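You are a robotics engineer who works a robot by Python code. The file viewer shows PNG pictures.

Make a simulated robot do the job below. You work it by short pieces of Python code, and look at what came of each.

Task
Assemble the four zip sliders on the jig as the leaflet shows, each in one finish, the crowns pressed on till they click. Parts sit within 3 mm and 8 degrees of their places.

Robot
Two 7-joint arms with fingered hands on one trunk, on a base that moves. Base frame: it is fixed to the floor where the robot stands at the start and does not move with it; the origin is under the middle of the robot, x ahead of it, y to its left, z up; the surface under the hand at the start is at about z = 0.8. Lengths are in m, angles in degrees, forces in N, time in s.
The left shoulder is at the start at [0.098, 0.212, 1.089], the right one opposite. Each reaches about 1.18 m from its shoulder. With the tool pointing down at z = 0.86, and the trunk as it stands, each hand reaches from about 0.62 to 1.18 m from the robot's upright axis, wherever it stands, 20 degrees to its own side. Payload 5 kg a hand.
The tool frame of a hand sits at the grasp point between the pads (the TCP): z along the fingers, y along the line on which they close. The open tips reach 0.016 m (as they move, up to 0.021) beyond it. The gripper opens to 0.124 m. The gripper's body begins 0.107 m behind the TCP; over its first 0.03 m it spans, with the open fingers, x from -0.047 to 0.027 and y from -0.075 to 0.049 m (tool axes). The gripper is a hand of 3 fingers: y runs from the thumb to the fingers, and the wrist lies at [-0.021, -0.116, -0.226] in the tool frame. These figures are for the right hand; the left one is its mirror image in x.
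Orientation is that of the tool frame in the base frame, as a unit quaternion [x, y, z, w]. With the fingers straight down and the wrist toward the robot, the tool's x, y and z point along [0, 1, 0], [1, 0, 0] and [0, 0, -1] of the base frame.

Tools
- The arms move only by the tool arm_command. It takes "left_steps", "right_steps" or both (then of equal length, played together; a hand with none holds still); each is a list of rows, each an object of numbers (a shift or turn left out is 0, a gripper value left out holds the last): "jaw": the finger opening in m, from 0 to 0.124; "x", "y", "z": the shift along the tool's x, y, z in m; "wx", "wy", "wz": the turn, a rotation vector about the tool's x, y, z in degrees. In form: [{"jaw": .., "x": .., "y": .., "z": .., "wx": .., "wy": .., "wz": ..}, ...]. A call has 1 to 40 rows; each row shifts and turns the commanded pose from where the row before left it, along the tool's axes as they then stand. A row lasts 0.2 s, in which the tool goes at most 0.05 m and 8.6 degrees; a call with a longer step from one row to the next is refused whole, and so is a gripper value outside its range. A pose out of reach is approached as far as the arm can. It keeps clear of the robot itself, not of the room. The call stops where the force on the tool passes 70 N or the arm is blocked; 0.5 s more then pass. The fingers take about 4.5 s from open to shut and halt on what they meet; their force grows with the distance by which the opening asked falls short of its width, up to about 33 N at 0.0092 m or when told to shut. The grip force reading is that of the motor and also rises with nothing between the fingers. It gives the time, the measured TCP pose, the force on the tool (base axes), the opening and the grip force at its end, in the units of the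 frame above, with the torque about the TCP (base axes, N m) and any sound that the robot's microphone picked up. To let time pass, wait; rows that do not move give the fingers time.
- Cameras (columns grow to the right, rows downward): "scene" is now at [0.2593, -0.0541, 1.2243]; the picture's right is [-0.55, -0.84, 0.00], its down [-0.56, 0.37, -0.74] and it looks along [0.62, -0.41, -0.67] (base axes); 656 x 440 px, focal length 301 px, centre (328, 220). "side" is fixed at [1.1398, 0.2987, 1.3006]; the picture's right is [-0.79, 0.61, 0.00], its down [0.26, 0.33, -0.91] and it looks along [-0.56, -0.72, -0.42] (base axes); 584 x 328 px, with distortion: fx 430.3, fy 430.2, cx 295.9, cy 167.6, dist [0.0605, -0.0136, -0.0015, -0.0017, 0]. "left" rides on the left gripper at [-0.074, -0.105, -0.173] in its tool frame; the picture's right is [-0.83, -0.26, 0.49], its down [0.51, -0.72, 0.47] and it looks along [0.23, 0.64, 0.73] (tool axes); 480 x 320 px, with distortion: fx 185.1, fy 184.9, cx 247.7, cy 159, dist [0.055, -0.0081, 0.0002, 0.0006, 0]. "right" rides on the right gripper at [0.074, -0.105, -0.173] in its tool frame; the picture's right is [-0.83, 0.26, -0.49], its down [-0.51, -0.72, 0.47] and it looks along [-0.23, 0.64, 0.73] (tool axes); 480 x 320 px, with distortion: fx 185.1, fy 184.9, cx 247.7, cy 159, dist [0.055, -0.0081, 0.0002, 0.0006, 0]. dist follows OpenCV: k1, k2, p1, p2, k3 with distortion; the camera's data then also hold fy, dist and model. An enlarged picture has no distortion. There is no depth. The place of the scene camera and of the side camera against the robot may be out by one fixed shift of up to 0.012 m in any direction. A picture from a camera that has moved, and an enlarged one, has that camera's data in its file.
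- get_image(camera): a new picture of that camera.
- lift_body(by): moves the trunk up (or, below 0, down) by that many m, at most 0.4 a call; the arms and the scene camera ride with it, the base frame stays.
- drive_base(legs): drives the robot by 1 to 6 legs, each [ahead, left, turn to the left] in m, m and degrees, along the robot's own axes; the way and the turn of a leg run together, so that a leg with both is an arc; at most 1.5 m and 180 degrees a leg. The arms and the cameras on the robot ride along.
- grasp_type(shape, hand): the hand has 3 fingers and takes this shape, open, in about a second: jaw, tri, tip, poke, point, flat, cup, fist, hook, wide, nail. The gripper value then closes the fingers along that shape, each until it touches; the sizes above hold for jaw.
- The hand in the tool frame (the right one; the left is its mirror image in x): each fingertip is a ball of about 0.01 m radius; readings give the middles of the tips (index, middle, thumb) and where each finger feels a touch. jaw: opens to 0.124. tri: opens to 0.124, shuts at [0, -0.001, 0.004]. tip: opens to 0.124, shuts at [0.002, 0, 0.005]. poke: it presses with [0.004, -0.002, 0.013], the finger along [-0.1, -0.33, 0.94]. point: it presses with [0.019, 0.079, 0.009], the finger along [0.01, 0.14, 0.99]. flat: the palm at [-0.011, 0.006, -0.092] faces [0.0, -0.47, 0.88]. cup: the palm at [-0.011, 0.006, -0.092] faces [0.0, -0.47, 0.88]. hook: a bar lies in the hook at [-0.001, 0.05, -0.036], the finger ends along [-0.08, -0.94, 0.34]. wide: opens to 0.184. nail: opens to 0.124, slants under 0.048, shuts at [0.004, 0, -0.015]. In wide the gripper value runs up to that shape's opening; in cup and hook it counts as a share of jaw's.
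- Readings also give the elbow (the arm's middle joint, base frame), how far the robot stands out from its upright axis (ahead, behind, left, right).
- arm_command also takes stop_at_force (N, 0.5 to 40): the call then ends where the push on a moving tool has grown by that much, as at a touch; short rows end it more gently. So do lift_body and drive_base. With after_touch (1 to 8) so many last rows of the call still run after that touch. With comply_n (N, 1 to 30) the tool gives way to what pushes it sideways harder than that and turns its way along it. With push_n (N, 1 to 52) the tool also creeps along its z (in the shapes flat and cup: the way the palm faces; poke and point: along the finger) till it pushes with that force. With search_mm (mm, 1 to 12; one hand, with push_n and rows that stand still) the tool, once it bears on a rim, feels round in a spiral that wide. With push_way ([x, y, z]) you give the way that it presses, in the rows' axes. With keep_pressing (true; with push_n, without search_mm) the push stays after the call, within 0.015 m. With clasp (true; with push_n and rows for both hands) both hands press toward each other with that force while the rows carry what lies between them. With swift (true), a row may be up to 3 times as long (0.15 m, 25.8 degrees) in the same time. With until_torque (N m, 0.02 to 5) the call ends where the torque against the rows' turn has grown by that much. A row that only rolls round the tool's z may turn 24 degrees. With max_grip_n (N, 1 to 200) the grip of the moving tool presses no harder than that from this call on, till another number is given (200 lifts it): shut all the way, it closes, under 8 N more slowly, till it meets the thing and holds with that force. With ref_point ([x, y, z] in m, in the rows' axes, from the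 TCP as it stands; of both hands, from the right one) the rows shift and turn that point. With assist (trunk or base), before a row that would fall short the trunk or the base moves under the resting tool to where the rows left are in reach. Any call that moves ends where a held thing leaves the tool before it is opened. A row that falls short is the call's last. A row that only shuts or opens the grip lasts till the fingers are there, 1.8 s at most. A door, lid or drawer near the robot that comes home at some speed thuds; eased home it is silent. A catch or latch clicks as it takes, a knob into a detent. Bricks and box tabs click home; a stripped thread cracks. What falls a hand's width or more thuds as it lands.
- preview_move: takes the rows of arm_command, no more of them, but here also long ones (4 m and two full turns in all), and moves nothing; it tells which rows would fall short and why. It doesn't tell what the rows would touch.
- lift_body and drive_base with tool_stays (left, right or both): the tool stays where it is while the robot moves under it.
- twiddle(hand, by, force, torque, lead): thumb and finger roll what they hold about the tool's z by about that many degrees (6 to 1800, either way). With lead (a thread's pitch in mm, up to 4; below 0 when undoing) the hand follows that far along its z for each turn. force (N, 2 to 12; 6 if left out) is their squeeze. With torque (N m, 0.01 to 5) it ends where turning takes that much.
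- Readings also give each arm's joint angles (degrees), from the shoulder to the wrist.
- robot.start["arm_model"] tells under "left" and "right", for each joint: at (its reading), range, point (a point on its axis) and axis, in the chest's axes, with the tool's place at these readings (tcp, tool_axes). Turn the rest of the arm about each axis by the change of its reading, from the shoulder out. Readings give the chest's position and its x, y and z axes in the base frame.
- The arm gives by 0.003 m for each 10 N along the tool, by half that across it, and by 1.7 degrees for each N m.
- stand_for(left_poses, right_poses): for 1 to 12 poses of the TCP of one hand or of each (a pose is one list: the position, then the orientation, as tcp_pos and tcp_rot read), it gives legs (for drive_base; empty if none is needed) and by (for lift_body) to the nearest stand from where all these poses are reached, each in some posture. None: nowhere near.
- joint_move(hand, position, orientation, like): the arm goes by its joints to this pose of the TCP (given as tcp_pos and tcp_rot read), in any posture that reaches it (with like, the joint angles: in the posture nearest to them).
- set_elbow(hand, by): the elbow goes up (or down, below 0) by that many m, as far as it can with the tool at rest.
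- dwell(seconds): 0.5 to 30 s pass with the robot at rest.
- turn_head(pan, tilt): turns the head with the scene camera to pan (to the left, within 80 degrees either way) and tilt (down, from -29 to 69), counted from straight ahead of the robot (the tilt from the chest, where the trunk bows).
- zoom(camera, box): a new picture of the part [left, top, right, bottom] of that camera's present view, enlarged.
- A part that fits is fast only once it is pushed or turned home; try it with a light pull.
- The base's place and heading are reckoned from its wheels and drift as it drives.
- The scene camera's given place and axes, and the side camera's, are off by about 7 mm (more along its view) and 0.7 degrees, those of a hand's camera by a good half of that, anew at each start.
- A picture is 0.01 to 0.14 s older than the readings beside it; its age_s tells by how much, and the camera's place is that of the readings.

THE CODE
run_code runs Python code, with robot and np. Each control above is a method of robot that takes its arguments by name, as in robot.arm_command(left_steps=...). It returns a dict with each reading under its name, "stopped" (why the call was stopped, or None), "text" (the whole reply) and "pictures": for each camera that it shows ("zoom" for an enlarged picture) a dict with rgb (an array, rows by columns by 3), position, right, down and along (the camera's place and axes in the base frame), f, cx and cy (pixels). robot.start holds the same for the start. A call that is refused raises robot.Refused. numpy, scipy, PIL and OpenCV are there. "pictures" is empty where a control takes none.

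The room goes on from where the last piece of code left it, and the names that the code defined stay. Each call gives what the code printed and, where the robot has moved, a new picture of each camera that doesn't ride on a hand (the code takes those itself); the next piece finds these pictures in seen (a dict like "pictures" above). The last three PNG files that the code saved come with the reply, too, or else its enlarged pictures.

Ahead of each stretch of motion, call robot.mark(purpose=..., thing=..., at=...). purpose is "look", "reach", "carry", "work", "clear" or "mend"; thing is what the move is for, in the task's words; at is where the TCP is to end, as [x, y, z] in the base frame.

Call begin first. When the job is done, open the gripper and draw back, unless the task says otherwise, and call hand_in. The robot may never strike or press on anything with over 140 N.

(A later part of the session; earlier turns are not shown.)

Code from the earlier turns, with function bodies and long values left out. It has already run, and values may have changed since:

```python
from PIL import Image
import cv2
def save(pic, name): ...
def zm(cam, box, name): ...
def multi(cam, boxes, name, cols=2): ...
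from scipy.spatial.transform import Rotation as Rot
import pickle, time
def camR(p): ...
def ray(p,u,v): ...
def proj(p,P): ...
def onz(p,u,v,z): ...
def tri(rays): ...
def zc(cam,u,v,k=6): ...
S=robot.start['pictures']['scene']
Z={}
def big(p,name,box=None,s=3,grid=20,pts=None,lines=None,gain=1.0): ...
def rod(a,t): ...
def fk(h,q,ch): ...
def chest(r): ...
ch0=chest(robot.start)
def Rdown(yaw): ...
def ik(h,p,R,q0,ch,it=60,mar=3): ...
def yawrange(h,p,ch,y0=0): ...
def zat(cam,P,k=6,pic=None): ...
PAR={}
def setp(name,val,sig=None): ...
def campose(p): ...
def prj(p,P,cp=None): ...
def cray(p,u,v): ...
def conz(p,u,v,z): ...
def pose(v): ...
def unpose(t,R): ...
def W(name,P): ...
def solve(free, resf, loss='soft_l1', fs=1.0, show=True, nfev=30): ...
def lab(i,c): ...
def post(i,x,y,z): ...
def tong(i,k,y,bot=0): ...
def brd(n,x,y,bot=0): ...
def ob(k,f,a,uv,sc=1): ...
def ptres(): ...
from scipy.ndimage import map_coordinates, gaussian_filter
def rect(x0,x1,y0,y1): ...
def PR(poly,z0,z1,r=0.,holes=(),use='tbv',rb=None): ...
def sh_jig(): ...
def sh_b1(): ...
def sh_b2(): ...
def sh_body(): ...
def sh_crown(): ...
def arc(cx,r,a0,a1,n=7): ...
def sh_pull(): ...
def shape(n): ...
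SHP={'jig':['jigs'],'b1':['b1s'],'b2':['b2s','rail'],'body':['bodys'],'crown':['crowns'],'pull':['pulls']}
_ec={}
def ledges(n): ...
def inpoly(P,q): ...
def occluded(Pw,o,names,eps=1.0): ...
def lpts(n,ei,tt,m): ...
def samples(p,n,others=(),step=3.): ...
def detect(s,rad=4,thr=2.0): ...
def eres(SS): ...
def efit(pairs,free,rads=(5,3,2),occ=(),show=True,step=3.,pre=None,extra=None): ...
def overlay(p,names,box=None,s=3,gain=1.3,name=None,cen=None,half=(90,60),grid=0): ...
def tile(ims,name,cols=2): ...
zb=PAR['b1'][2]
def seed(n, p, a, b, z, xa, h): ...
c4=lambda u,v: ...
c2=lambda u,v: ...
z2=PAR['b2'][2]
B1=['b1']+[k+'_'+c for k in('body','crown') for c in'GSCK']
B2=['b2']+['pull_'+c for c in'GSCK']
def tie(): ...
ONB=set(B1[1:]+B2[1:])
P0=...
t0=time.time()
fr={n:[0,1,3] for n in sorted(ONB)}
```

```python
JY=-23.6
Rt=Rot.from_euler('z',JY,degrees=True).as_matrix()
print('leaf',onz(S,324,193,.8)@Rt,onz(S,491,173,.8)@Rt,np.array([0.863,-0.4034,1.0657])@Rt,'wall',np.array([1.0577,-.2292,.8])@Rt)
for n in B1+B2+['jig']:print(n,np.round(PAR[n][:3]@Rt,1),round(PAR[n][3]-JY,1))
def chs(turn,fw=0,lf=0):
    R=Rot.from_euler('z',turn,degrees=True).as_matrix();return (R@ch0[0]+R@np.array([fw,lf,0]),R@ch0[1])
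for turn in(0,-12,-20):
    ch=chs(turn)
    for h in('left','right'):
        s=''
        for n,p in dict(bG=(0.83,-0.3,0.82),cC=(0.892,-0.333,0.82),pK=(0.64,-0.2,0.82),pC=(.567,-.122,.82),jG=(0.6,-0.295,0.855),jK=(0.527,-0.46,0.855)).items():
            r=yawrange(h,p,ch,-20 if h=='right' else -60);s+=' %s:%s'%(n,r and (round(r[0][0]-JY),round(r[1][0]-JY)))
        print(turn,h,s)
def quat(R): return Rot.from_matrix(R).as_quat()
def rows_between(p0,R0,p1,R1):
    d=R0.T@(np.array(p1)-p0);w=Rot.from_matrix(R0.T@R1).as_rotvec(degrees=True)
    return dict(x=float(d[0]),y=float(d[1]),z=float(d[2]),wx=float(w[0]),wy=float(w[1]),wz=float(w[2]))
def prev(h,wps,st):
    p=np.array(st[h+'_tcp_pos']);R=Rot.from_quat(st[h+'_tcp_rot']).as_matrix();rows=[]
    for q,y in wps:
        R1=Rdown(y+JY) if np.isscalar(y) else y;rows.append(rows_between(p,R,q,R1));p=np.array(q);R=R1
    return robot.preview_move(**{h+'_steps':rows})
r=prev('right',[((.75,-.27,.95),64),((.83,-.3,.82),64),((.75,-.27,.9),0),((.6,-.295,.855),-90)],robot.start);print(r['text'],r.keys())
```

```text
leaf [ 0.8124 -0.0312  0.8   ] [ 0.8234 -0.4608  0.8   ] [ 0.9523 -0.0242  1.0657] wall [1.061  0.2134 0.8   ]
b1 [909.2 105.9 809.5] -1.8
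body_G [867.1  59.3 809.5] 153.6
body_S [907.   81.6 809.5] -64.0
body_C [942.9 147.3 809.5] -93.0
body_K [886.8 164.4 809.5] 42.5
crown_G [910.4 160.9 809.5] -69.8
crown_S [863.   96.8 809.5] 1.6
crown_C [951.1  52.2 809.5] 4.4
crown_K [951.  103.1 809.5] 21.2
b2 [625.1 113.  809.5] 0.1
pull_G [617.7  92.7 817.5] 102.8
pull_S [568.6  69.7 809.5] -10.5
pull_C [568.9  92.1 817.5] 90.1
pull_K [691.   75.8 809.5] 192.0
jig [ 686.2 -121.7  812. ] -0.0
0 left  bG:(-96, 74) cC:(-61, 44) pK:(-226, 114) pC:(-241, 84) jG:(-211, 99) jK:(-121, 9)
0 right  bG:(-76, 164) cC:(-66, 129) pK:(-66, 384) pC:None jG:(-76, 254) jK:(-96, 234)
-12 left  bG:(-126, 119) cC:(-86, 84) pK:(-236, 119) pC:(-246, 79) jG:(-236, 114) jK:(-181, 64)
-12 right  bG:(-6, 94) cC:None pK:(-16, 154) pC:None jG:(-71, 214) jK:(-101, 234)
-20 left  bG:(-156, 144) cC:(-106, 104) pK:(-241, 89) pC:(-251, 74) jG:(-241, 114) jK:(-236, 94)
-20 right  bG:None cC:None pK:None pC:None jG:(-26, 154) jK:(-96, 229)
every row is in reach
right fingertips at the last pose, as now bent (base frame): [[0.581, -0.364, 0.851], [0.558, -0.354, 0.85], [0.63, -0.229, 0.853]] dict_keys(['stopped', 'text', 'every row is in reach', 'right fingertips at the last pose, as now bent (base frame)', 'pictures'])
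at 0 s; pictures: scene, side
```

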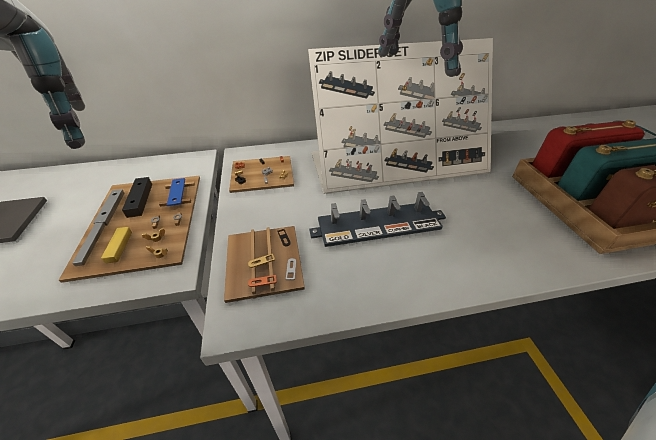

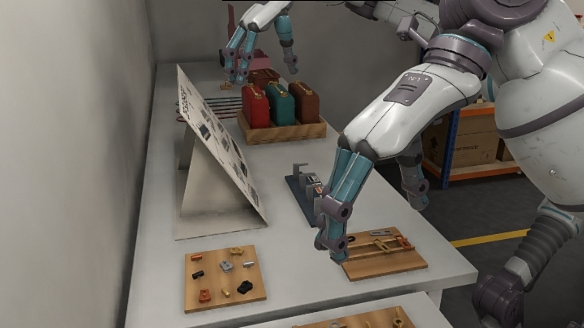

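```python
def wrap(a): return (a+180)%360-180
IDX=dict(G=0,S=1,C=2,K=3)
GX={'body':-12,'crown':0,'pull':22}
def plan_test(h,n,pl,turn):
    k,c=n.split('_');Rr=Rot.from_euler('z',-turn,degrees=True).as_matrix()
    a=Rr@(W(n,[GX[k],0,5])/1000);b=Rr@(W('jig',[-18 if k!='pull' else 3,(1.5-IDX[c])*60,42])/1000)
    y=wrap(PAR[n][3]-JY+pl);up=np.array([0,0,.08])
    r=prev(h,[(a+up,y-turn),(a,y-turn),(a+up,y-turn),((a+b)/2+up,(y+pl)/2-turn),(b,pl-turn)],robot.start)
    return round(y),'ok' if 'every row' in r['text'] else r['text'][:60]
for turn in(0,-10,-20):
    print('turn',turn)
    for n in B1[1:]+B2[1:]:
        print('  ',n,' | '.join('%s %d>%d %s'%(h[0],t[0],pl,t[1][:22]) for h in('left','right') for pl in(90,-90) for t in[plan_test(h,n,pl,turn)]))
```

```text
turn 0
   body_G l -116>90 left hand would fall s | l 64>-90 ok | r -116>90 right hand would fall  | r 64>-90 ok
   body_S l 26>90 ok | l -154>-90 left hand would fall s | r 26>90 ok | r -154>-90 right hand would fall 
   body_C l -3>90 left hand would fall s | l 177>-90 left hand would fall s | r -3>90 ok | r 177>-90 right hand would fall 
   body_K l 133>90 left hand would fall s | l -47>-90 ok | r 133>90 ok | r -47>-90 right hand would fall 
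   crown_G l 20>90 ok | l -160>-90 left hand would fall s | r 20>90 ok | r -160>-90 right hand would fall 
   crown_S l 92>90 left hand would fall s | l -88>-90 ok | r 92>90 ok | r -88>-90 right hand would fall 
   crown_C l 94>90 left hand would fall s | l -86>-90 left hand would fall s | r 94>90 ok | r -86>-90 right hand would fall 
   crown_K l 111>90 left hand would fall s | l -69>-90 left hand would fall s | r 111>90 ok | r -69>-90 right hand would fall 
   pull_G l -167>90 left hand would fall s | l 13>-90 ok | r -167>90 right hand would fall  | r 13>-90 ok
   pull_S l 80>90 left hand would fall s | l -100>-90 ok | r 80>90 ok | r -100>-90 right hand would fall 
   pull_C l -180>90 left hand would fall s | l 0>-90 ok | r -180>90 right hand would fall  | r 0>-90 ok
   pull_K l -78>90 left hand would fall s | l 102>-90 ok | r -78>90 right hand would fall  | r 102>-90 ok
turn -10
   body_G l -116>90 ok | l 64>-90 ok | r -116>90 right hand would fall  | r 64>-90 right hand would fall 
   body_S l 26>90 ok | l -154>-90 left hand would fall s | r 26>90 ok | r -154>-90 right hand would fall 
   body_C l -3>90 ok | l 177>-90 left hand would fall s | r -3>90 right hand would fall  | r 177>-90 right hand would fall 
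   body_K l 133>90 left hand would fall s | l -47>-90 ok | r 133>90 right hand would fall  | r -47>-90 right hand would fall 
   crown_G l 20>90 ok | l -160>-90 left hand would fall s | r 20>90 right hand would fall  | r -160>-90 right hand would fall 
   crown_S l 92>90 ok | l -88>-90 ok | r 92>90 ok | r -88>-90 right hand would fall 
   crown_C l 94>90 left hand would fall s | l -86>-90 ok | r 94>90 right hand would fall  | r -86>-90 right hand would fall 
   crown_K l 111>90 left hand would fall s | l -69>-90 ok | r 111>90 right hand would fall  | r -69>-90 right hand would fall 
   pull_G l -167>90 left hand would fall s | l 13>-90 ok | r -167>90 right hand would fall  | r 13>-90 ok
   pull_S l 80>90 ok | l -100>-90 ok | r 80>90 ok | r -100>-90 right hand would fall 
   pull_C l -180>90 left hand would fall s | l 0>-90 ok | r -180>90 right hand would fall  | r 0>-90 ok
   pull_K l -78>90 left hand would fall s | l 102>-90 ok | r -78>90 right hand would fall  | r 102>-90 ok
turn -20
   body_G l -116>90 ok | l 64>-90 ok | r -116>90 right hand would fall  | r 64>-90 right hand would fall 
   body_S l 26>90 ok | l -154>-90 left hand would fall s | r 26>90 right hand would fall  | r -154>-90 right hand would fall 
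   body_C l -3>90 ok | l 177>-90 left hand would fall s | r -3>90 right hand would fall  | r 177>-90 right hand would fall 
   body_K l 133>90 ok | l -47>-90 ok | r 133>90 right hand would fall  | r -47>-90 right hand would fall 
   crown_G l 20>90 ok | l -160>-90 left hand would fall s | r 20>90 right hand would fall  | r -160>-90 right hand would fall 
   crown_S l 92>90 ok | l -88>-90 ok | r 92>90 right hand would fall  | r -88>-90 right hand would fall 
   crown_C l 94>90 ok | l -86>-90 ok | r 94>90 right hand would fall  | r -86>-90 right hand would fall 
   crown_K l 111>90 ok | l -69>-90 ok | r 111>90 right hand would fall  | r -69>-90 right hand would fall 
   pull_G l -167>90 ok | l 13>-90 ok | r -167>90 right hand would fall  | r 13>-90 right hand would fall 
   pull_S l 80>90 ok | l -100>-90 ok | r 80>90 ok | r -100>-90 right hand would fall 
   pull_C l -180>90 left hand would fall s | l 0>-90 ok | r -180>90 right hand would fall  | r 0>-90 right hand would fall 
   pull_K l -78>90 ok | l 102>-90 ok | r -78>90 right hand would fall  | r 102>-90 ok
at 0 s; pictures: scene, side
```

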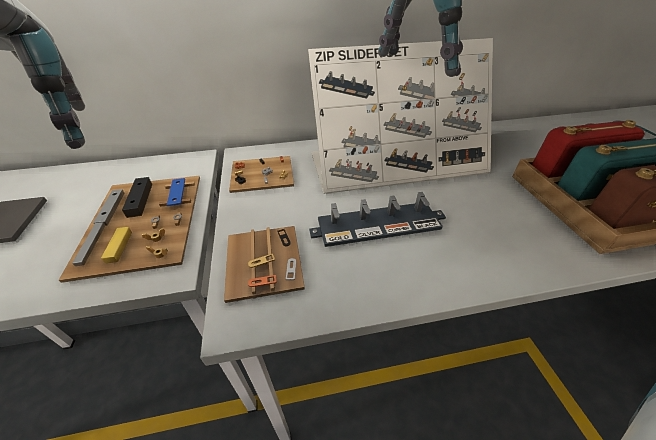

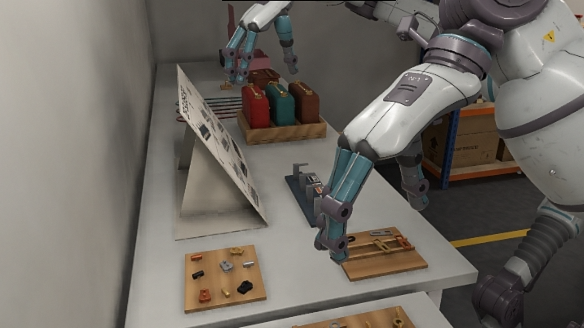

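```python
robot.mark(purpose='reach',thing='gold slider body',at=[0.781,-0.259,1.038])
r=robot.drive_base(legs=[[0,0,-20]]);print(r['text'])
robot.mark(purpose='look',thing='jig and slider parts',at=[float(v) for v in r['left_tcp_pos']])
r=robot.turn_head(pan=-6,tilt=42);print(r['text'])
ST=r
```

```text
t: 1.6
left_tcp_pos: [0.7826, -0.256, 1.0388]
left_tcp_rot: [0.818, 0.575, 0.0, 0.001]
left_ft_force: [-0.4, -0.4, 0.3]
left_torque: [-0.06, -0.01, -0.03]
left_finger_gap: 0.1237
left_grip_force: 0.2
left_shape: jaw
left_fingertips: [[-0.0092, 0.0714, 0.0046], [0.0166, 0.0711, 0.0049], [-0.0001, -0.0719, 0.0016]]
left_joint angles: [105.2, 14.6, -37.2, 98.7, 32.7, -114.6, 42.6]
left_elbow: [0.6197, 0.1047, 0.95]
right_tcp_pos: [0.4302, -0.6633, 1.0886]
right_tcp_rot: [0.819, 0.574, 0.0, 0.0]
right_ft_force: [-0.1, -0.3, 0.4]
right_torque: [-0.02, 0.03, 0.02]
right_finger_gap: 0.1236
right_grip_force: 0.1
right_shape: jaw
right_fingertips: [[0.0089, 0.0711, 0.0045], [-0.0158, 0.0726, 0.0048], [0.0, -0.0719, 0.0017]]
right_joint angles: [41.8, 103.1, 14.3, 115.4, 92.9, -69.4, 30.1]
right_elbow: [-0.1144, -0.6768, 1.2074]
trunk travel left (down, up): [-0.278, 0.286]
robot x, y, heading: [0.0038, 0.0037, -19.9]
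stands out: [0.918, 0.297, 0.399, 0.763]
chest position: [0.0779, -0.0272, 1.1007]
chest axes: [[0.7598, -0.276, -0.5886], [0.3408, 0.9401, -0.0008], [0.5536, -0.2, 0.8084]]
head pan, tilt: [-33.3, 42.3]
t: 2.9
left_tcp_pos: [0.7812, -0.2585, 1.0382]
left_tcp_rot: [0.819, 0.574, -0.001, 0.0]
left_ft_force: [0.0, 0.0, -0.5]
left_torque: [-0.02, 0.01, -0.02]
left_finger_gap: 0.1237
left_grip_force: 0.0
left_shape: jaw
left_fingertips: [[-0.0092, 0.0714, 0.0046], [0.0166, 0.0711, 0.0049], [-0.0001, -0.0719, 0.0016]]
left_joint angles: [105.1, 14.6, -37.1, 98.7, 32.7, -114.5, 42.6]
left_elbow: [0.6195, 0.1065, 0.9465]
right_tcp_pos: [0.4295, -0.665, 1.0865]
right_tcp_rot: [0.819, 0.574, 0.0, 0.0]
right_ft_force: [0.7, -0.3, 0.0]
right_torque: [0.01, -0.05, 0.04]
right_finger_gap: 0.1236
right_grip_force: 0.0
right_shape: jaw
right_fingertips: [[0.0089, 0.0711, 0.0045], [-0.0158, 0.0726, 0.0048], [0.0, -0.0719, 0.0017]]
right_joint angles: [41.7, 103.1, 14.4, 115.4, 92.9, -69.4, 30.1]
right_elbow: [-0.1162, -0.6765, 1.208]
trunk travel left (down, up): [-0.278, 0.286]
robot x, y, heading: [0.0037, 0.0036, -20.0]
stands out: [0.918, 0.297, 0.398, 0.764]
chest position: [0.0764, -0.0279, 1.1007]
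chest axes: [[0.76, -0.2762, -0.5882], [0.3416, 0.9398, 0.0], [0.5529, -0.201, 0.8087]]
head pan, tilt: [-6.1, 42.0]
at 3 s; pictures: scene, side
```

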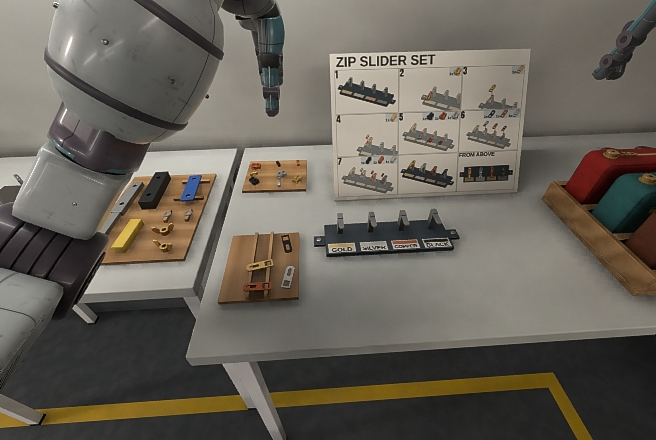

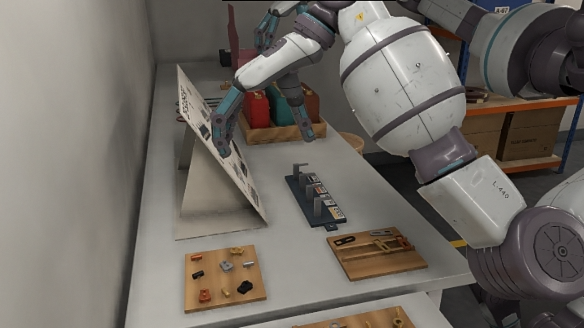

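```python
STN=[0];PICS=[];STATES={0:robot.start}
def newstate(r):
    global ST
    ST=r;STN[0]+=1;STATES[STN[0]]=r;FULL.clear()
FULL={}
def full(cam):
    if cam not in FULL:
        p=robot.get_image(camera=cam)['pictures'][cam];p['cam']=cam;p['st']=STN[0];FULL[cam]=p
    return FULL[cam]
def shot(cam,Pmm,k=6):
    f=full(cam);o,R=campose(f);q=(np.array(Pmm)-o)@R
    u,v=proj(f,np.array(f['position'])+camR(f)@q/1000)[0]
    p=zc(cam,u,v,k);p['cam']=cam;p['st']=STN[0];return p
newstate(ST)
print(full('side')['position'],full('scene')['position'])
tile([big(full(c),None,s=2,grid=0) for c in('left','right')],'a.png')
def ikz(h,p,R,q0,ch,ez):
    q,ok=ik(h,p,R,q0,ch,200)
    for k in range(200):
        pp,RR,pts,axs=fk(h,q,ch);J=np.r_[np.cross(axs,pp-pts).T,axs.T];n=np.linalg.svd(J)[2][-1]
        dz=(np.cross(axs[:3],pts[3]-pts[:3])[:,2]*n[:3]).sum();e=ez-pts[3][2]
        if abs(e)<.002:break
        q2,ok2=ik(h,p,R,q+n*np.clip(np.degrees(e/dz),-3,3),ch)
        if not ok2:break
        q,ok=q2,ok2
    return q,ok
ch=chest(ST)
def T2B(u,v,z): return Rt@np.array([u,v,z])
for ez in(1.1,1.2,1.3):
    q=np.array(ST['left_joint angles']);print('elbow',ez)
    for nm,p,y in [('now',(.82,.076,1.038),3.6),('m',(.85,.06,.95),-60),('bG',(.878,.054,.82),-116),('m',(.8,.03,.9),-50),('m',(.72,0,.9),20),('jG',(.66,-.03,.855),90),('pG',(.61,.11,.82),13),('jG',(.69,-.03,.855),-90),('jK',(.69,-.21,.855),-90),('cC',(.95,.05,.82),-86),('bC',(.94,.16,.82),-3),('jC',(.66,-.15,.855),90)]:
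        q,ok=ikz('left',T2B(*p),Rdown(y+JY),q,ch,ez);print('  ',nm,ok,np.round(q),np.round(fk('left',q,ch)[2][3]@Rt,2))
```

```text
[1.1398 0.2987 1.3006] [ 0.255  -0.104   1.2249]
elbow 1.1
   now True [126.  29. -68.  98.  59. -96.  61.] [0.5  0.45 1.1 ]
   m True [127.  32. -80.  84.  98. -64. -13.] [0.49 0.47 1.1 ]
   bG True [ 128.   15. -103.   49.  137.  -82.  -92.] [0.55 0.33 1.1 ]
   m True [127.  35. -87.  97.  86. -57.  10.] [0.48 0.49 1.1 ]
   m True [ 127.   25.  -87.  112.   56. -101.   99.] [0.52 0.41 1.1 ]
   jG True [ 152.    2. -120.   97.  109.  -97.  169.] [0.52 0.23 1.28]
   pG True [129.  43. -99. 134.  50. -91. 102.] [0.44 0.54 1.1 ]
   jG True [128.  32. -93. 101. 109. -55. -31.] [0.49 0.47 1.1 ]
   jK True [128.  13. -93.  90. 104. -52. -21.] [0.55 0.32 1.1 ]
   cC True [ 128.   13. -105.   43.  137.  -66.  -71.] [0.55 0.32 1.1 ]
   bC True [128.  33. -99.  82.  64. -57.  52.] [0.49 0.47 1.1 ]
   jC True [ 149.  -11. -117.   83.  112. -101.  169.] [0.52 0.12 1.26]
elbow 1.2
   now True [141.  32. -89.  98.  70. -83.  67.] [0.48 0.47 1.2 ]
   m True [ 142.   32. -105.   84.  115.  -50.  -18.] [0.48 0.46 1.2 ]
   bG True [ 137.   11. -127.   49.  161.  -76. -101.] [0.55 0.31 1.16]
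   m True [ 143.   33. -109.   97.   97.  -43.    9.] [0.47 0.48 1.2 ]
   m True [ 141.   24. -102.  112.   65.  -89.  106.] [0.51 0.41 1.2 ]
   jG True [ 152.    2. -120.   97.  109.  -97.  169.] [0.52 0.23 1.28]
   pG True [ 145.   39. -117.  134.   54.  -80.  111.] [0.44 0.52 1.2 ]
   jG True [ 143.   29. -113.  101.  126.  -42.  -40.] [0.49 0.45 1.2 ]
   jK True [ 141.   10. -110.   90.  123.  -39.  -29.] [0.54 0.3  1.2 ]
   cC True [ 136.   10. -127.   43.  161.  -62.  -79.] [0.55 0.3  1.15]
   bC True [ 143.   28. -124.   82.   76.  -43.   59.] [0.49 0.44 1.2 ]
   jC True [ 149.  -11. -117.   83.  112. -101.  169.] [0.52 0.12 1.26]
elbow 1.3
   now True [ 157.   30. -110.   98.   81.  -68.   71.] [0.45 0.45 1.3 ]
   m True [ 157.   25. -130.   84.  142.  -38.  -33.] [0.46 0.42 1.3 ]
   bG True [ 137.   11. -127.   49.  161.  -76. -101.] [0.55 0.31 1.16]
   m True [ 158.   26. -130.   97.  117.  -28.    1.] [0.46 0.43 1.3 ]
   m True [ 156.   19. -118.  112.   73.  -75.  112.] [0.49 0.37 1.3 ]
   jG True [ 154.    0. -123.   97.  111.  -94.  168.] [0.51 0.22 1.3 ]
   pG True [ 159.   31. -132.  134.   56.  -68.  120.] [0.44 0.46 1.3 ]
   jG True [ 157.   21. -133.  101.  -25.   31.  119.] [0.48 0.39 1.3 ]
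   jK True [ 155.    3. -129.   90.  -21.   28.  127.] [0.51 0.24 1.3 ]
   cC True [ 140.    5. -144.   43.    1.   61.   94.] [0.55 0.27 1.18]
   bC False [ 147.   22. -144.   68.  -27.   23.  169.] [0.5  0.4  1.23]
   jC True [ 156.  -15. -125.   83.  121.  -93.  165.] [0.5  0.09 1.3 ]
at 3 s; pictures: a.png
```

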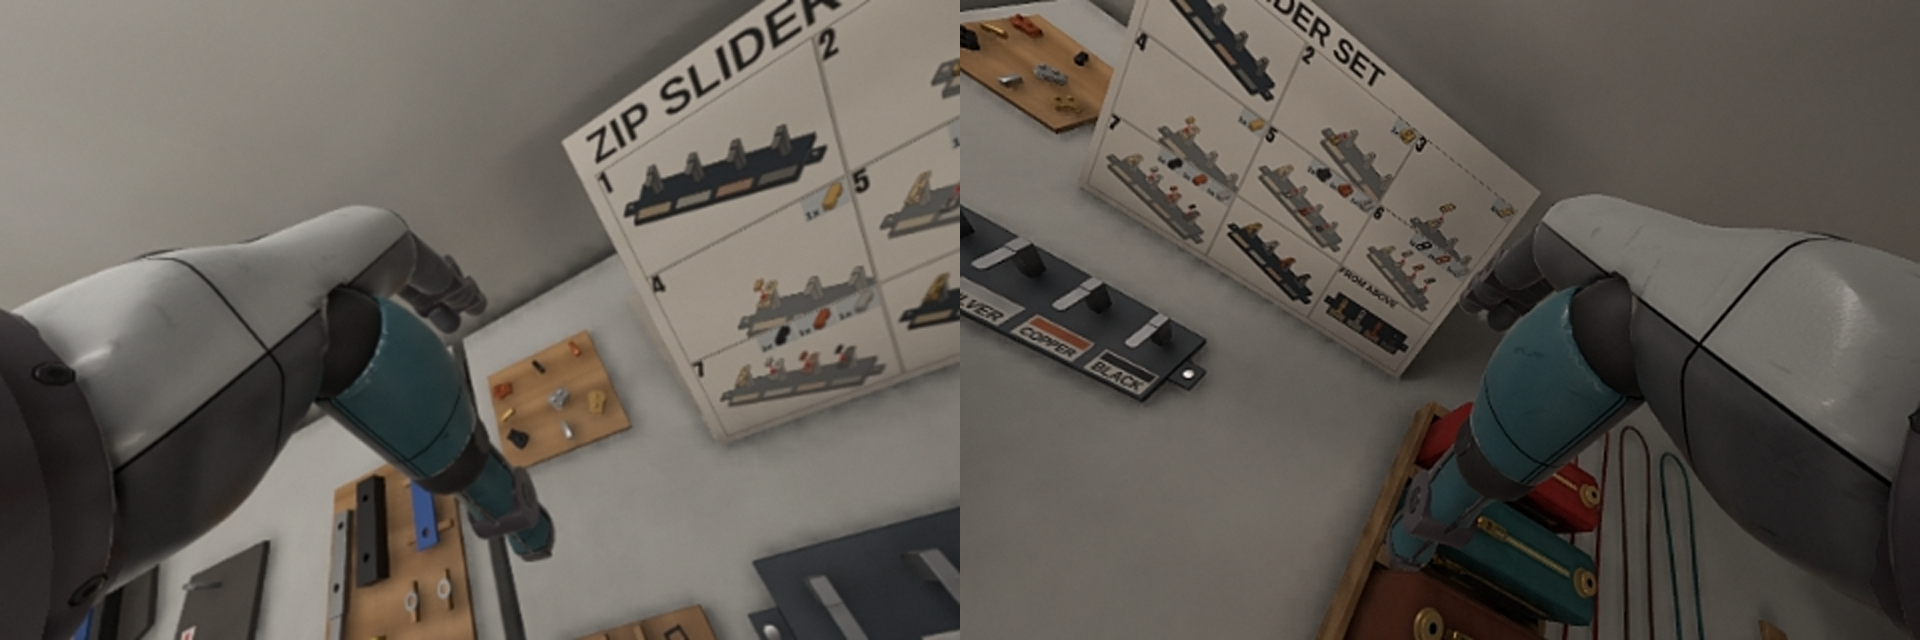

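```python
def J(x,y,z): return W('jig',[x,y,z])
P1=[(shot('scene',PAR['b1'][:3]),B1),(shot('scene',PAR['b2'][:3],5.5),B2),(shot('scene',J(-20,60,20)),['jig']),(shot('scene',J(-20,-60,20)),['jig']),
    (shot('side',J(-20,30,20)),['jig']),(shot('side',PAR['b2'][:3],5.5),B2),(shot('left',PAR['b1'][:3],5),B1),(shot('left',J(-10,75,30)),['jig']),(shot('right',J(-20,-70,20),4.5),['jig']),(shot('right',W('b1',[0,-10,0]),5),B1)]
setp('base0',[0]*6,[5,5,1,.1,.1,.6]);setp('e_scene_0',[0]*6,[3,3,1,.2,.2,.2])
for k in('e_left_0','e_right_0','e_left_1','e_right_1'):setp(k,[0]*6,[.3,.3,.3,.05,.05,.05])
tile([overlay(p,n,s=1) for p,n in P1],'a.png',3)
```

```text
at 3 s; pictures: a.png
```

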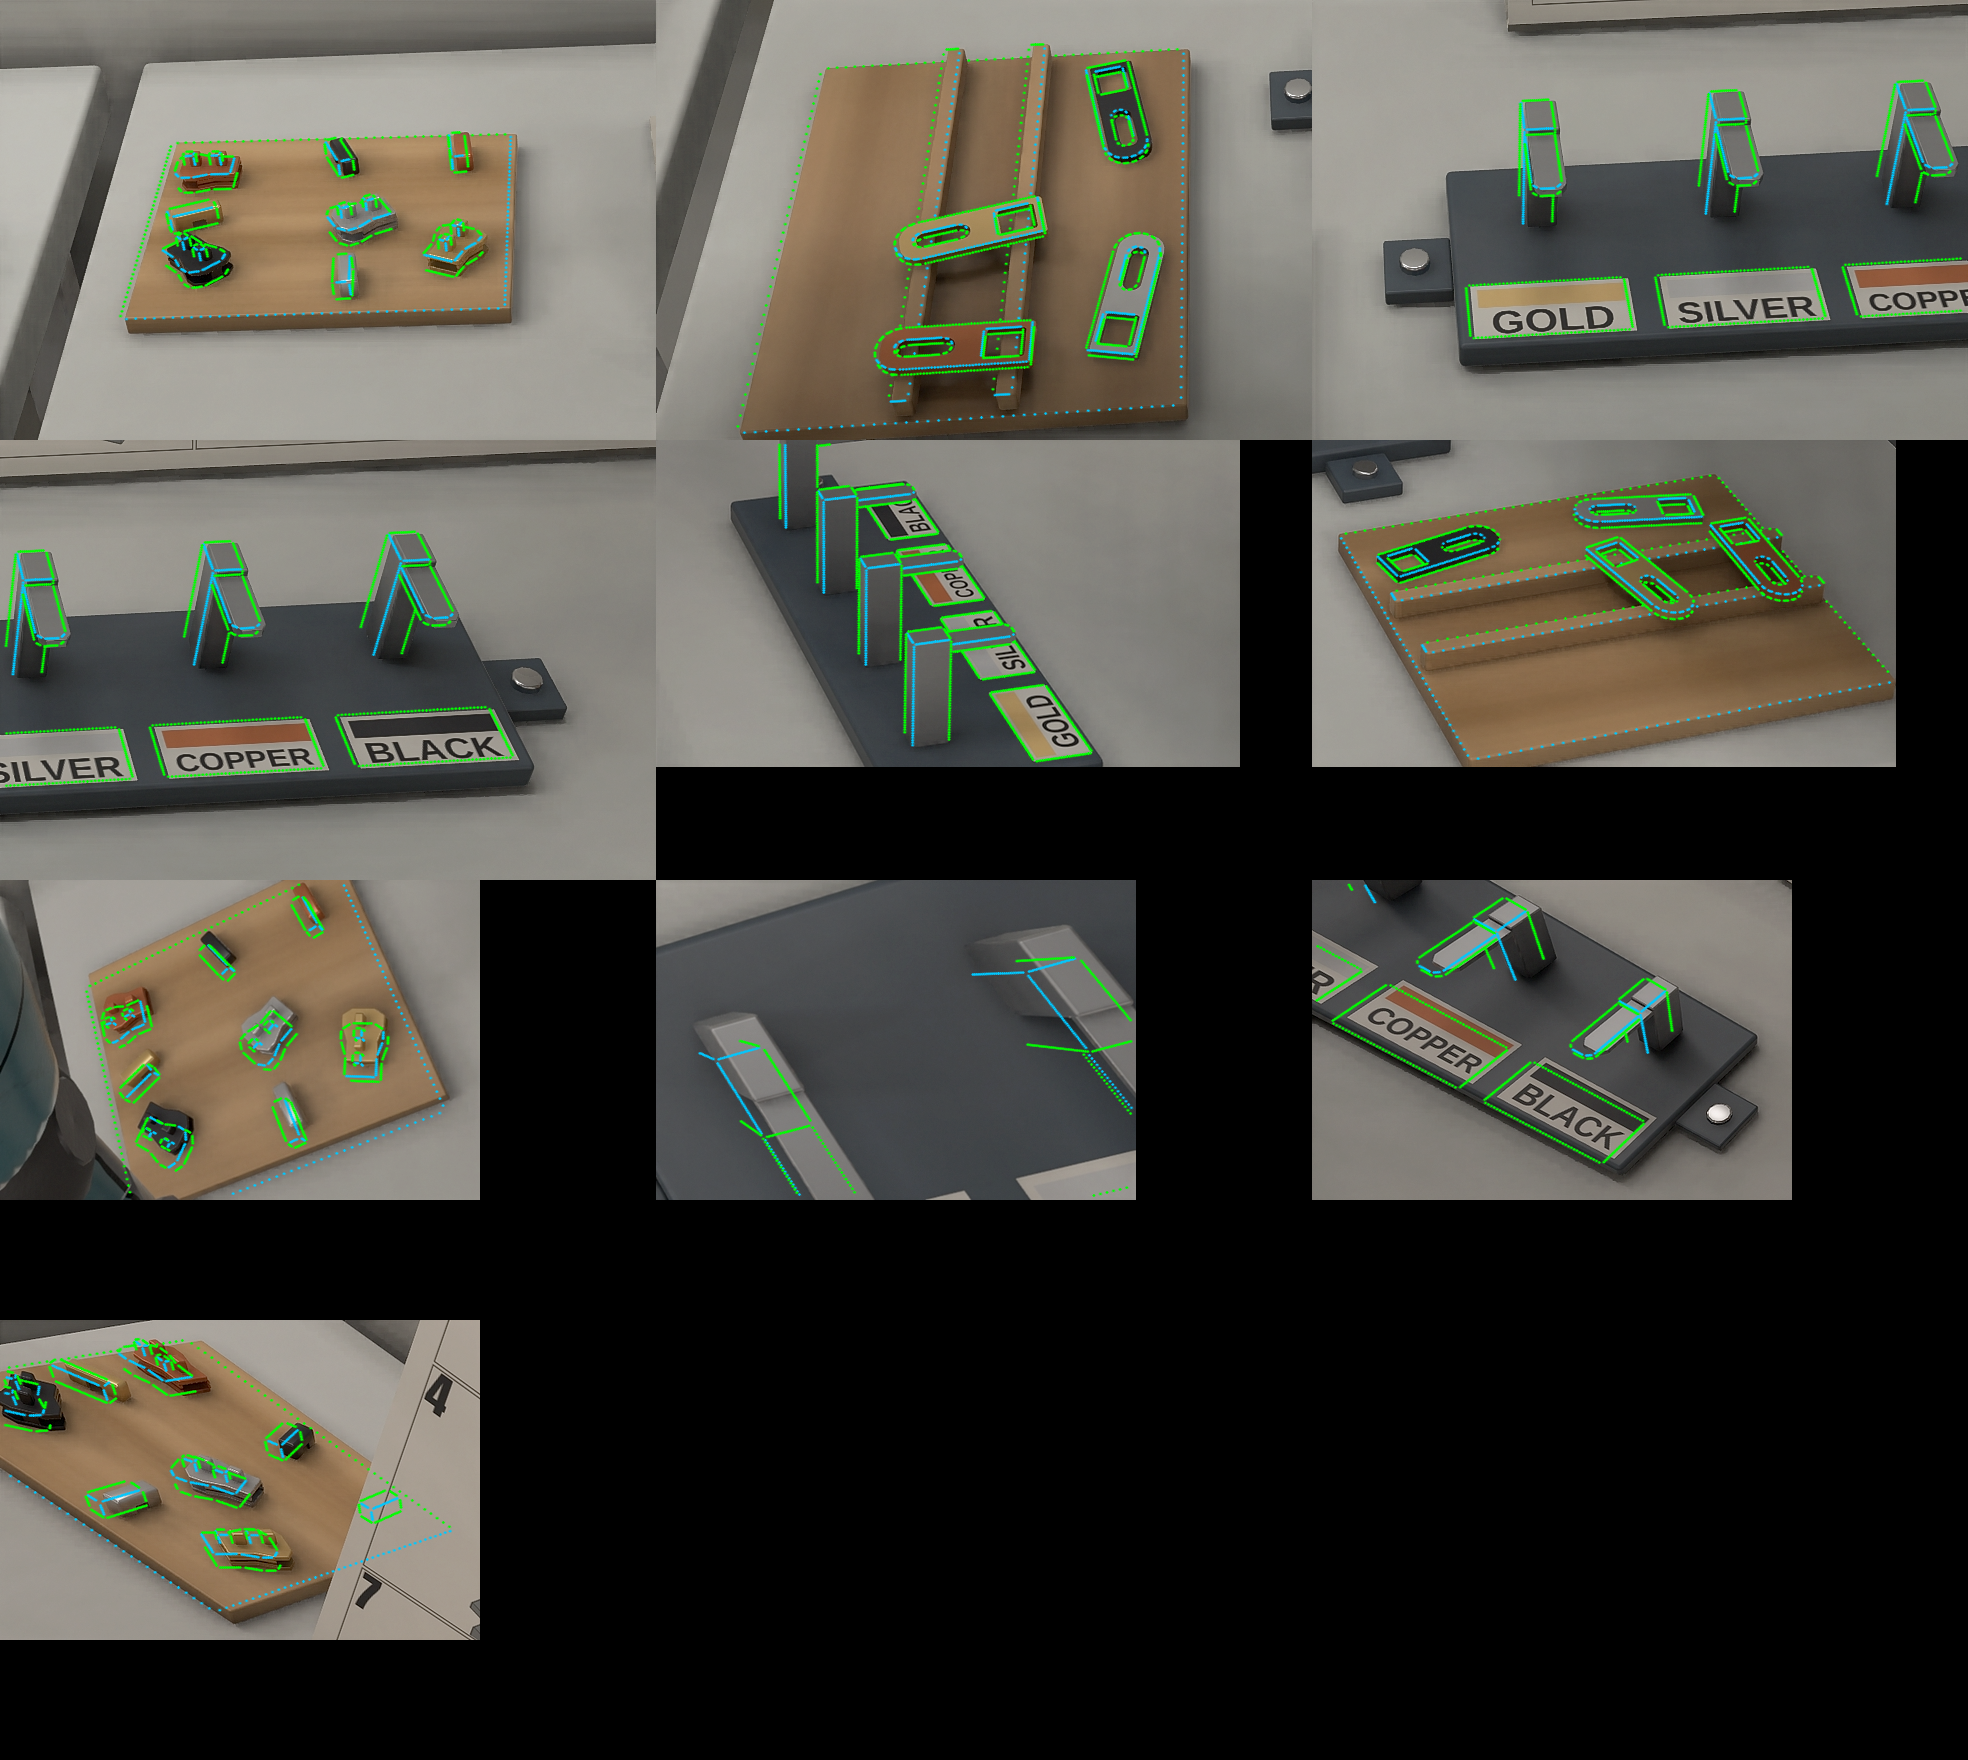

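```python
def grads(p):
    if '_gx' not in p:
        g=np.stack([gaussian_filter(255*(p['rgb'][:,:,c]/255.)**.75,1.) for c in range(3)],-1)
        gy,gx=np.gradient(g,axis=(0,1));p['_gx']=np.stack([(gx*gx).mean(-1),(gx*gy).mean(-1),(gy*gy).mean(-1)],-1).astype(np.float32)
    return p['_gx']
def coarse(p,SS,R):
    uv=np.concatenate([s['uv'] for s in SS]);nr=np.concatenate([s['nr'] for s in SS]);w=np.concatenate([s['w'] for s in SS]);G=grads(p);h,wd=G.shape[:2]
    k=max(1,len(uv)//400);uv,nr,w=uv[::k],nr[::k],w[::k];N=np.c_[nr[:,0]**2,2*nr[:,0]*nr[:,1],nr[:,1]**2];d=np.arange(-R,R+1);best=(-1,)
    for dy in d:
        y=np.clip(np.round(uv[:,1]+dy).astype(int),0,h-1);x=np.clip(np.round(uv[:,0][None]+d[:,None]).astype(int),0,wd-1)
        sc=(np.minimum(np.sqrt(np.maximum((G[y[None],x]*N).sum(-1),0)),6)*w).sum(1);j=sc.argmax()
        if sc[j]>best[0]:best=(sc[j],d[j],dy)
    return np.array(best[1:],float)
def efit(pairs,free,rads=(5,3,2),occ=(),show=True,step=3.,pre=None,extra=None,co=0,fixed=()):
    for it,rad in enumerate(rads):
        if pre:pre()
        SS=[]
        for p,names in pairs:
            L=[]
            for n in names:
                near=[m for m in list(names)+list(occ) if m!=n and m!='b1' and (m in('jig','b2') or n in('jig','b1','b2') or np.linalg.norm(PAR[m][:3]-PAR[n][:3])<60)]
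                s=samples(p,n,near,step)
                if s is not None:L.append(s)
            if L and co and it==0:
                d=coarse(p,L,co)
                if show:print('shift',p['cam'],d,end='; ')
                for s in L:s['uv']=s['uv']+d
            for s in L:
                s=detect(s,rad)
                if len(s['ei']):SS.append(s)
        def rf():
            if pre:pre()
            r=eres(SS+list(fixed));return r if extra is None else np.r_[r,extra()]
        if co and it==0: solve(free,rf,'soft',3,False,nfev=20)
        solve(free,rf,'cauchy',max(1.,rad/4),show and it==len(rads)-1,nfev=12)
    return SS
P1[6][0]['mask']=[[(0,0),(30,0),(100,230),(200,320),(0,320)]];P1[9][0]['mask']=[[(410,0),(480,0),(480,320),(305,320)]]
FR={n:[0,1,3] for n in sorted(ONB)};FR.update({k:None for k in('bodys','crowns','pulls','rail','jigs','cam_scene','cam_side','cam_left','cam_right','base0','e_scene_0','e_left_0','e_right_0','e_left_1','e_right_1')});FR.update(jig=[0,1,2,3],b1=[0,1,2,3],b2=[0,1,2,3],b1s=[0,1],b2s=[0,1])
t0=time.time();SS=efit(P0+P1,FR,(6,4,3,2),pre=tie,co=40);print(time.time()-t0)
def perpic(SS):
    d={}
    for s in SS:d.setdefault((s['p']['cam'],s['p']['st'],id(s['p'])),[]).append(s['r']/s['w'])
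    print([(k[0],k[1],len(np.concatenate(v)),round(float(np.median(abs(np.concatenate(v)))),2)) for k,v in d.items()])
perpic(SS)
tile([overlay(p,n,s=1) for p,n in P1],'a.png',3)
```

```text
shift scene [0. 0.]; shift side [0. 0.]; shift side [0. 1.]; shift left [0. 1.]; shift left [0. 0.]; shift right [0. 0.]; shift scene [0. 0.]; shift side [0. 0.]; shift right [0. 0.]; shift scene [0. 1.]; shift scene [0. 1.]; shift side [0. 0.]; shift right [-1.  0.]; shift right [ 0. -1.]; shift right [-1.  0.]; shift scene [5. 0.]; shift scene [3. 0.]; shift scene [5. 2.]; shift scene [5. 2.]; shift side [ 0. -1.]; shift side [0. 0.]; shift left [  2. -14.]; shift left [ -7. -31.]; shift right [14. -4.]; shift right [15.  0.]; n 19191 median|r| 0.15
  body_C [ 925.19 -246.12  808.88 -116.58    0.      0.  ] +- [3.03 2.27 0.31]
  body_G [ 820.41 -296.77  808.88  130.34    0.      0.  ] +- [2.66 2.02 0.36]
  body_K [ 880.51 -207.98  808.88   18.89    0.      0.  ] +- [2.88 2.24 0.26]
  body_S [ 865.95 -292.09  808.88  -87.34    0.      0.  ] +- [2.81 2.11 0.31]
  crown_C [ 894.75 -336.76  808.88  -18.66    0.      0.  ] +- [2.92 2.14 0.46]
  crown_G [ 900.78 -220.65  808.88  -92.86    0.      0.  ] +- [2.95 2.26 0.43]
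  crown_K [ 915.1  -289.98  808.88   -2.19    0.      0.  ] +- [2.99 2.21 0.34]
  crown_S [ 831.55 -260.82  808.88  -18.7     0.      0.  ] +- [2.7  2.08 0.39]
  pull_C [ 559.53 -147.31  816.71   66.56    0.      0.  ] +- [2.09 2.01 0.22]
  pull_G [ 604.59 -166.31  816.71   79.28    0.      0.  ] +- [2.14 1.98 0.22]
  pull_K [ 665.26 -211.22  808.76  168.49    0.      0.  ] +- [2.24 1.93 0.21]
  pull_S [ 550.39 -167.75  808.76  -34.03    0.      0.  ] +- [2.07 1.95 0.22]
  bodys [ 7.02  8.96 15.97  9.51 20.95  9.5  23.89  5.    7.64  1.8   6.51 17.49  4.74  3.81  5.99] +- [0.04 0.19 0.29 0.09 0.15 0.09 0.12 0.15 0.05 0.2  0.06 0.1  0.06 0.06 0.06]
  crowns [19.68  6.86  8.42] +- [0.11 0.05 0.06]
  pulls [45.93 14.94  2.9   2.71 14.26 10.24 23.15 40.38  5.86] +- [0.23 0.08 0.03 0.05 0.08 0.07 0.13 0.21 0.06]
  rail [ 16.96 -12.98   5.76   7.95 145.48] +- [0.1  0.08 0.06 0.05 0.72]
  jigs [ 59.93   9.79  13.83  42.3   40.21   3.2   24.72   9.38   2.2  -47.01 -24.98  50.01] +- [0.29 0.05 0.07 0.21 0.2  0.05 0.13 0.05 0.06 0.23 0.12 0.25]
  cam_scene [-3.67 -1.67 -1.73 -0.34  0.43  1.12] +- [2.13 2.07 2.55 0.02 0.14 0.13]
  cam_side [-17.36   3.38   3.26  -0.17   0.42   0.59] +- [3.6  2.89 4.55 0.01 0.18 0.08]
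  cam_left [-2.12  2.05 -3.86  0.56  0.58  0.57] +- [1.83 1.73 2.55 0.11 0.1  0.15]
  cam_right [ 0.57  3.2   1.66  0.09  0.35 -0.13] +- [1.93 1.86 2.53 0.11 0.1  0.15]
  base0 [ 3.32  2.05  0.07  0.19  0.   -0.18] +- [1.31 1.5  0.56 0.05 0.04 0.05]
  e_scene_0 [-3.18  3.47  0.12 -0.21 -0.01 -0.02] +- [1.2  1.27 0.44 0.05 0.04 0.05]
  e_left_0 [ 0.15 -0.11  0.07 -0.   -0.02 -0.03] +- [0.28 0.28 0.28 0.04 0.04 0.04]
  e_right_0 [-0.1   0.07 -0.07  0.01  0.01  0.02] +- [0.28 0.28 0.27 0.04 0.04 0.04]
  e_left_1 [-0.11  0.2  -0.04  0.02  0.02  0.03] +- [0.28 0.28 0.28 0.04 0.04 0.04]
  e_right_1 [ 0.04 -0.12  0.05  0.    0.01 -0.01] +- [0.28 0.28 0.27 0.04 0.04 0.04]
  jig [ 581.88 -390.64  811.23  -23.57    0.      0.  ] +- [2.06 1.74 3.16 0.19]
  b1 [ 877.91 -270.75  808.88  -25.3     0.      0.  ] +- [2.86 2.15 3.17 0.2 ]
  b2 [ 619.45 -150.91  808.76  -23.43    0.      0.  ] +- [2.18 2.02 3.17 0.19]
  b1s [129.86 149.39   6.89] +- [0.63 0.73]
  b2s [149.71 129.82   7.55] +- [0.73 0.63]
27.067068576812744
[('scene', 0, 733, 0.28), ('side', 0, 871, 0.31), ('side', 0, 616, 0.32), ('left', 0, 572, 0.34), ('left', 0, 558, 0.41), ('right', 0, 782, 0.22), ('scene', 0, 1242, 0.22), ('side', 0, 883, 0.17), ('right', 0, 458, 0.2), ('scene', 0, 860, 0.12), ('scene', 0, 898, 0.12), ('side', 0, 679, 0.25), ('right', 0, 567, 0.12), ('right', 0, 604, 0.13), ('right', 0, 588, 0.22), ('scene', 1, 738, 0.25), ('scene', 1, 1371, 0.29), ('scene', 1, 874, 0.17), ('scene', 1, 890, 0.15), ('side', 1, 900, 0.2), ('side', 1, 1117, 0.18), ('left', 1, 674, 0.26), ('left', 1, 408, 0.35), ('right', 1, 609, 0.09), ('right', 1, 699, 0.26)]
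at 3 s; pictures: a.png
```

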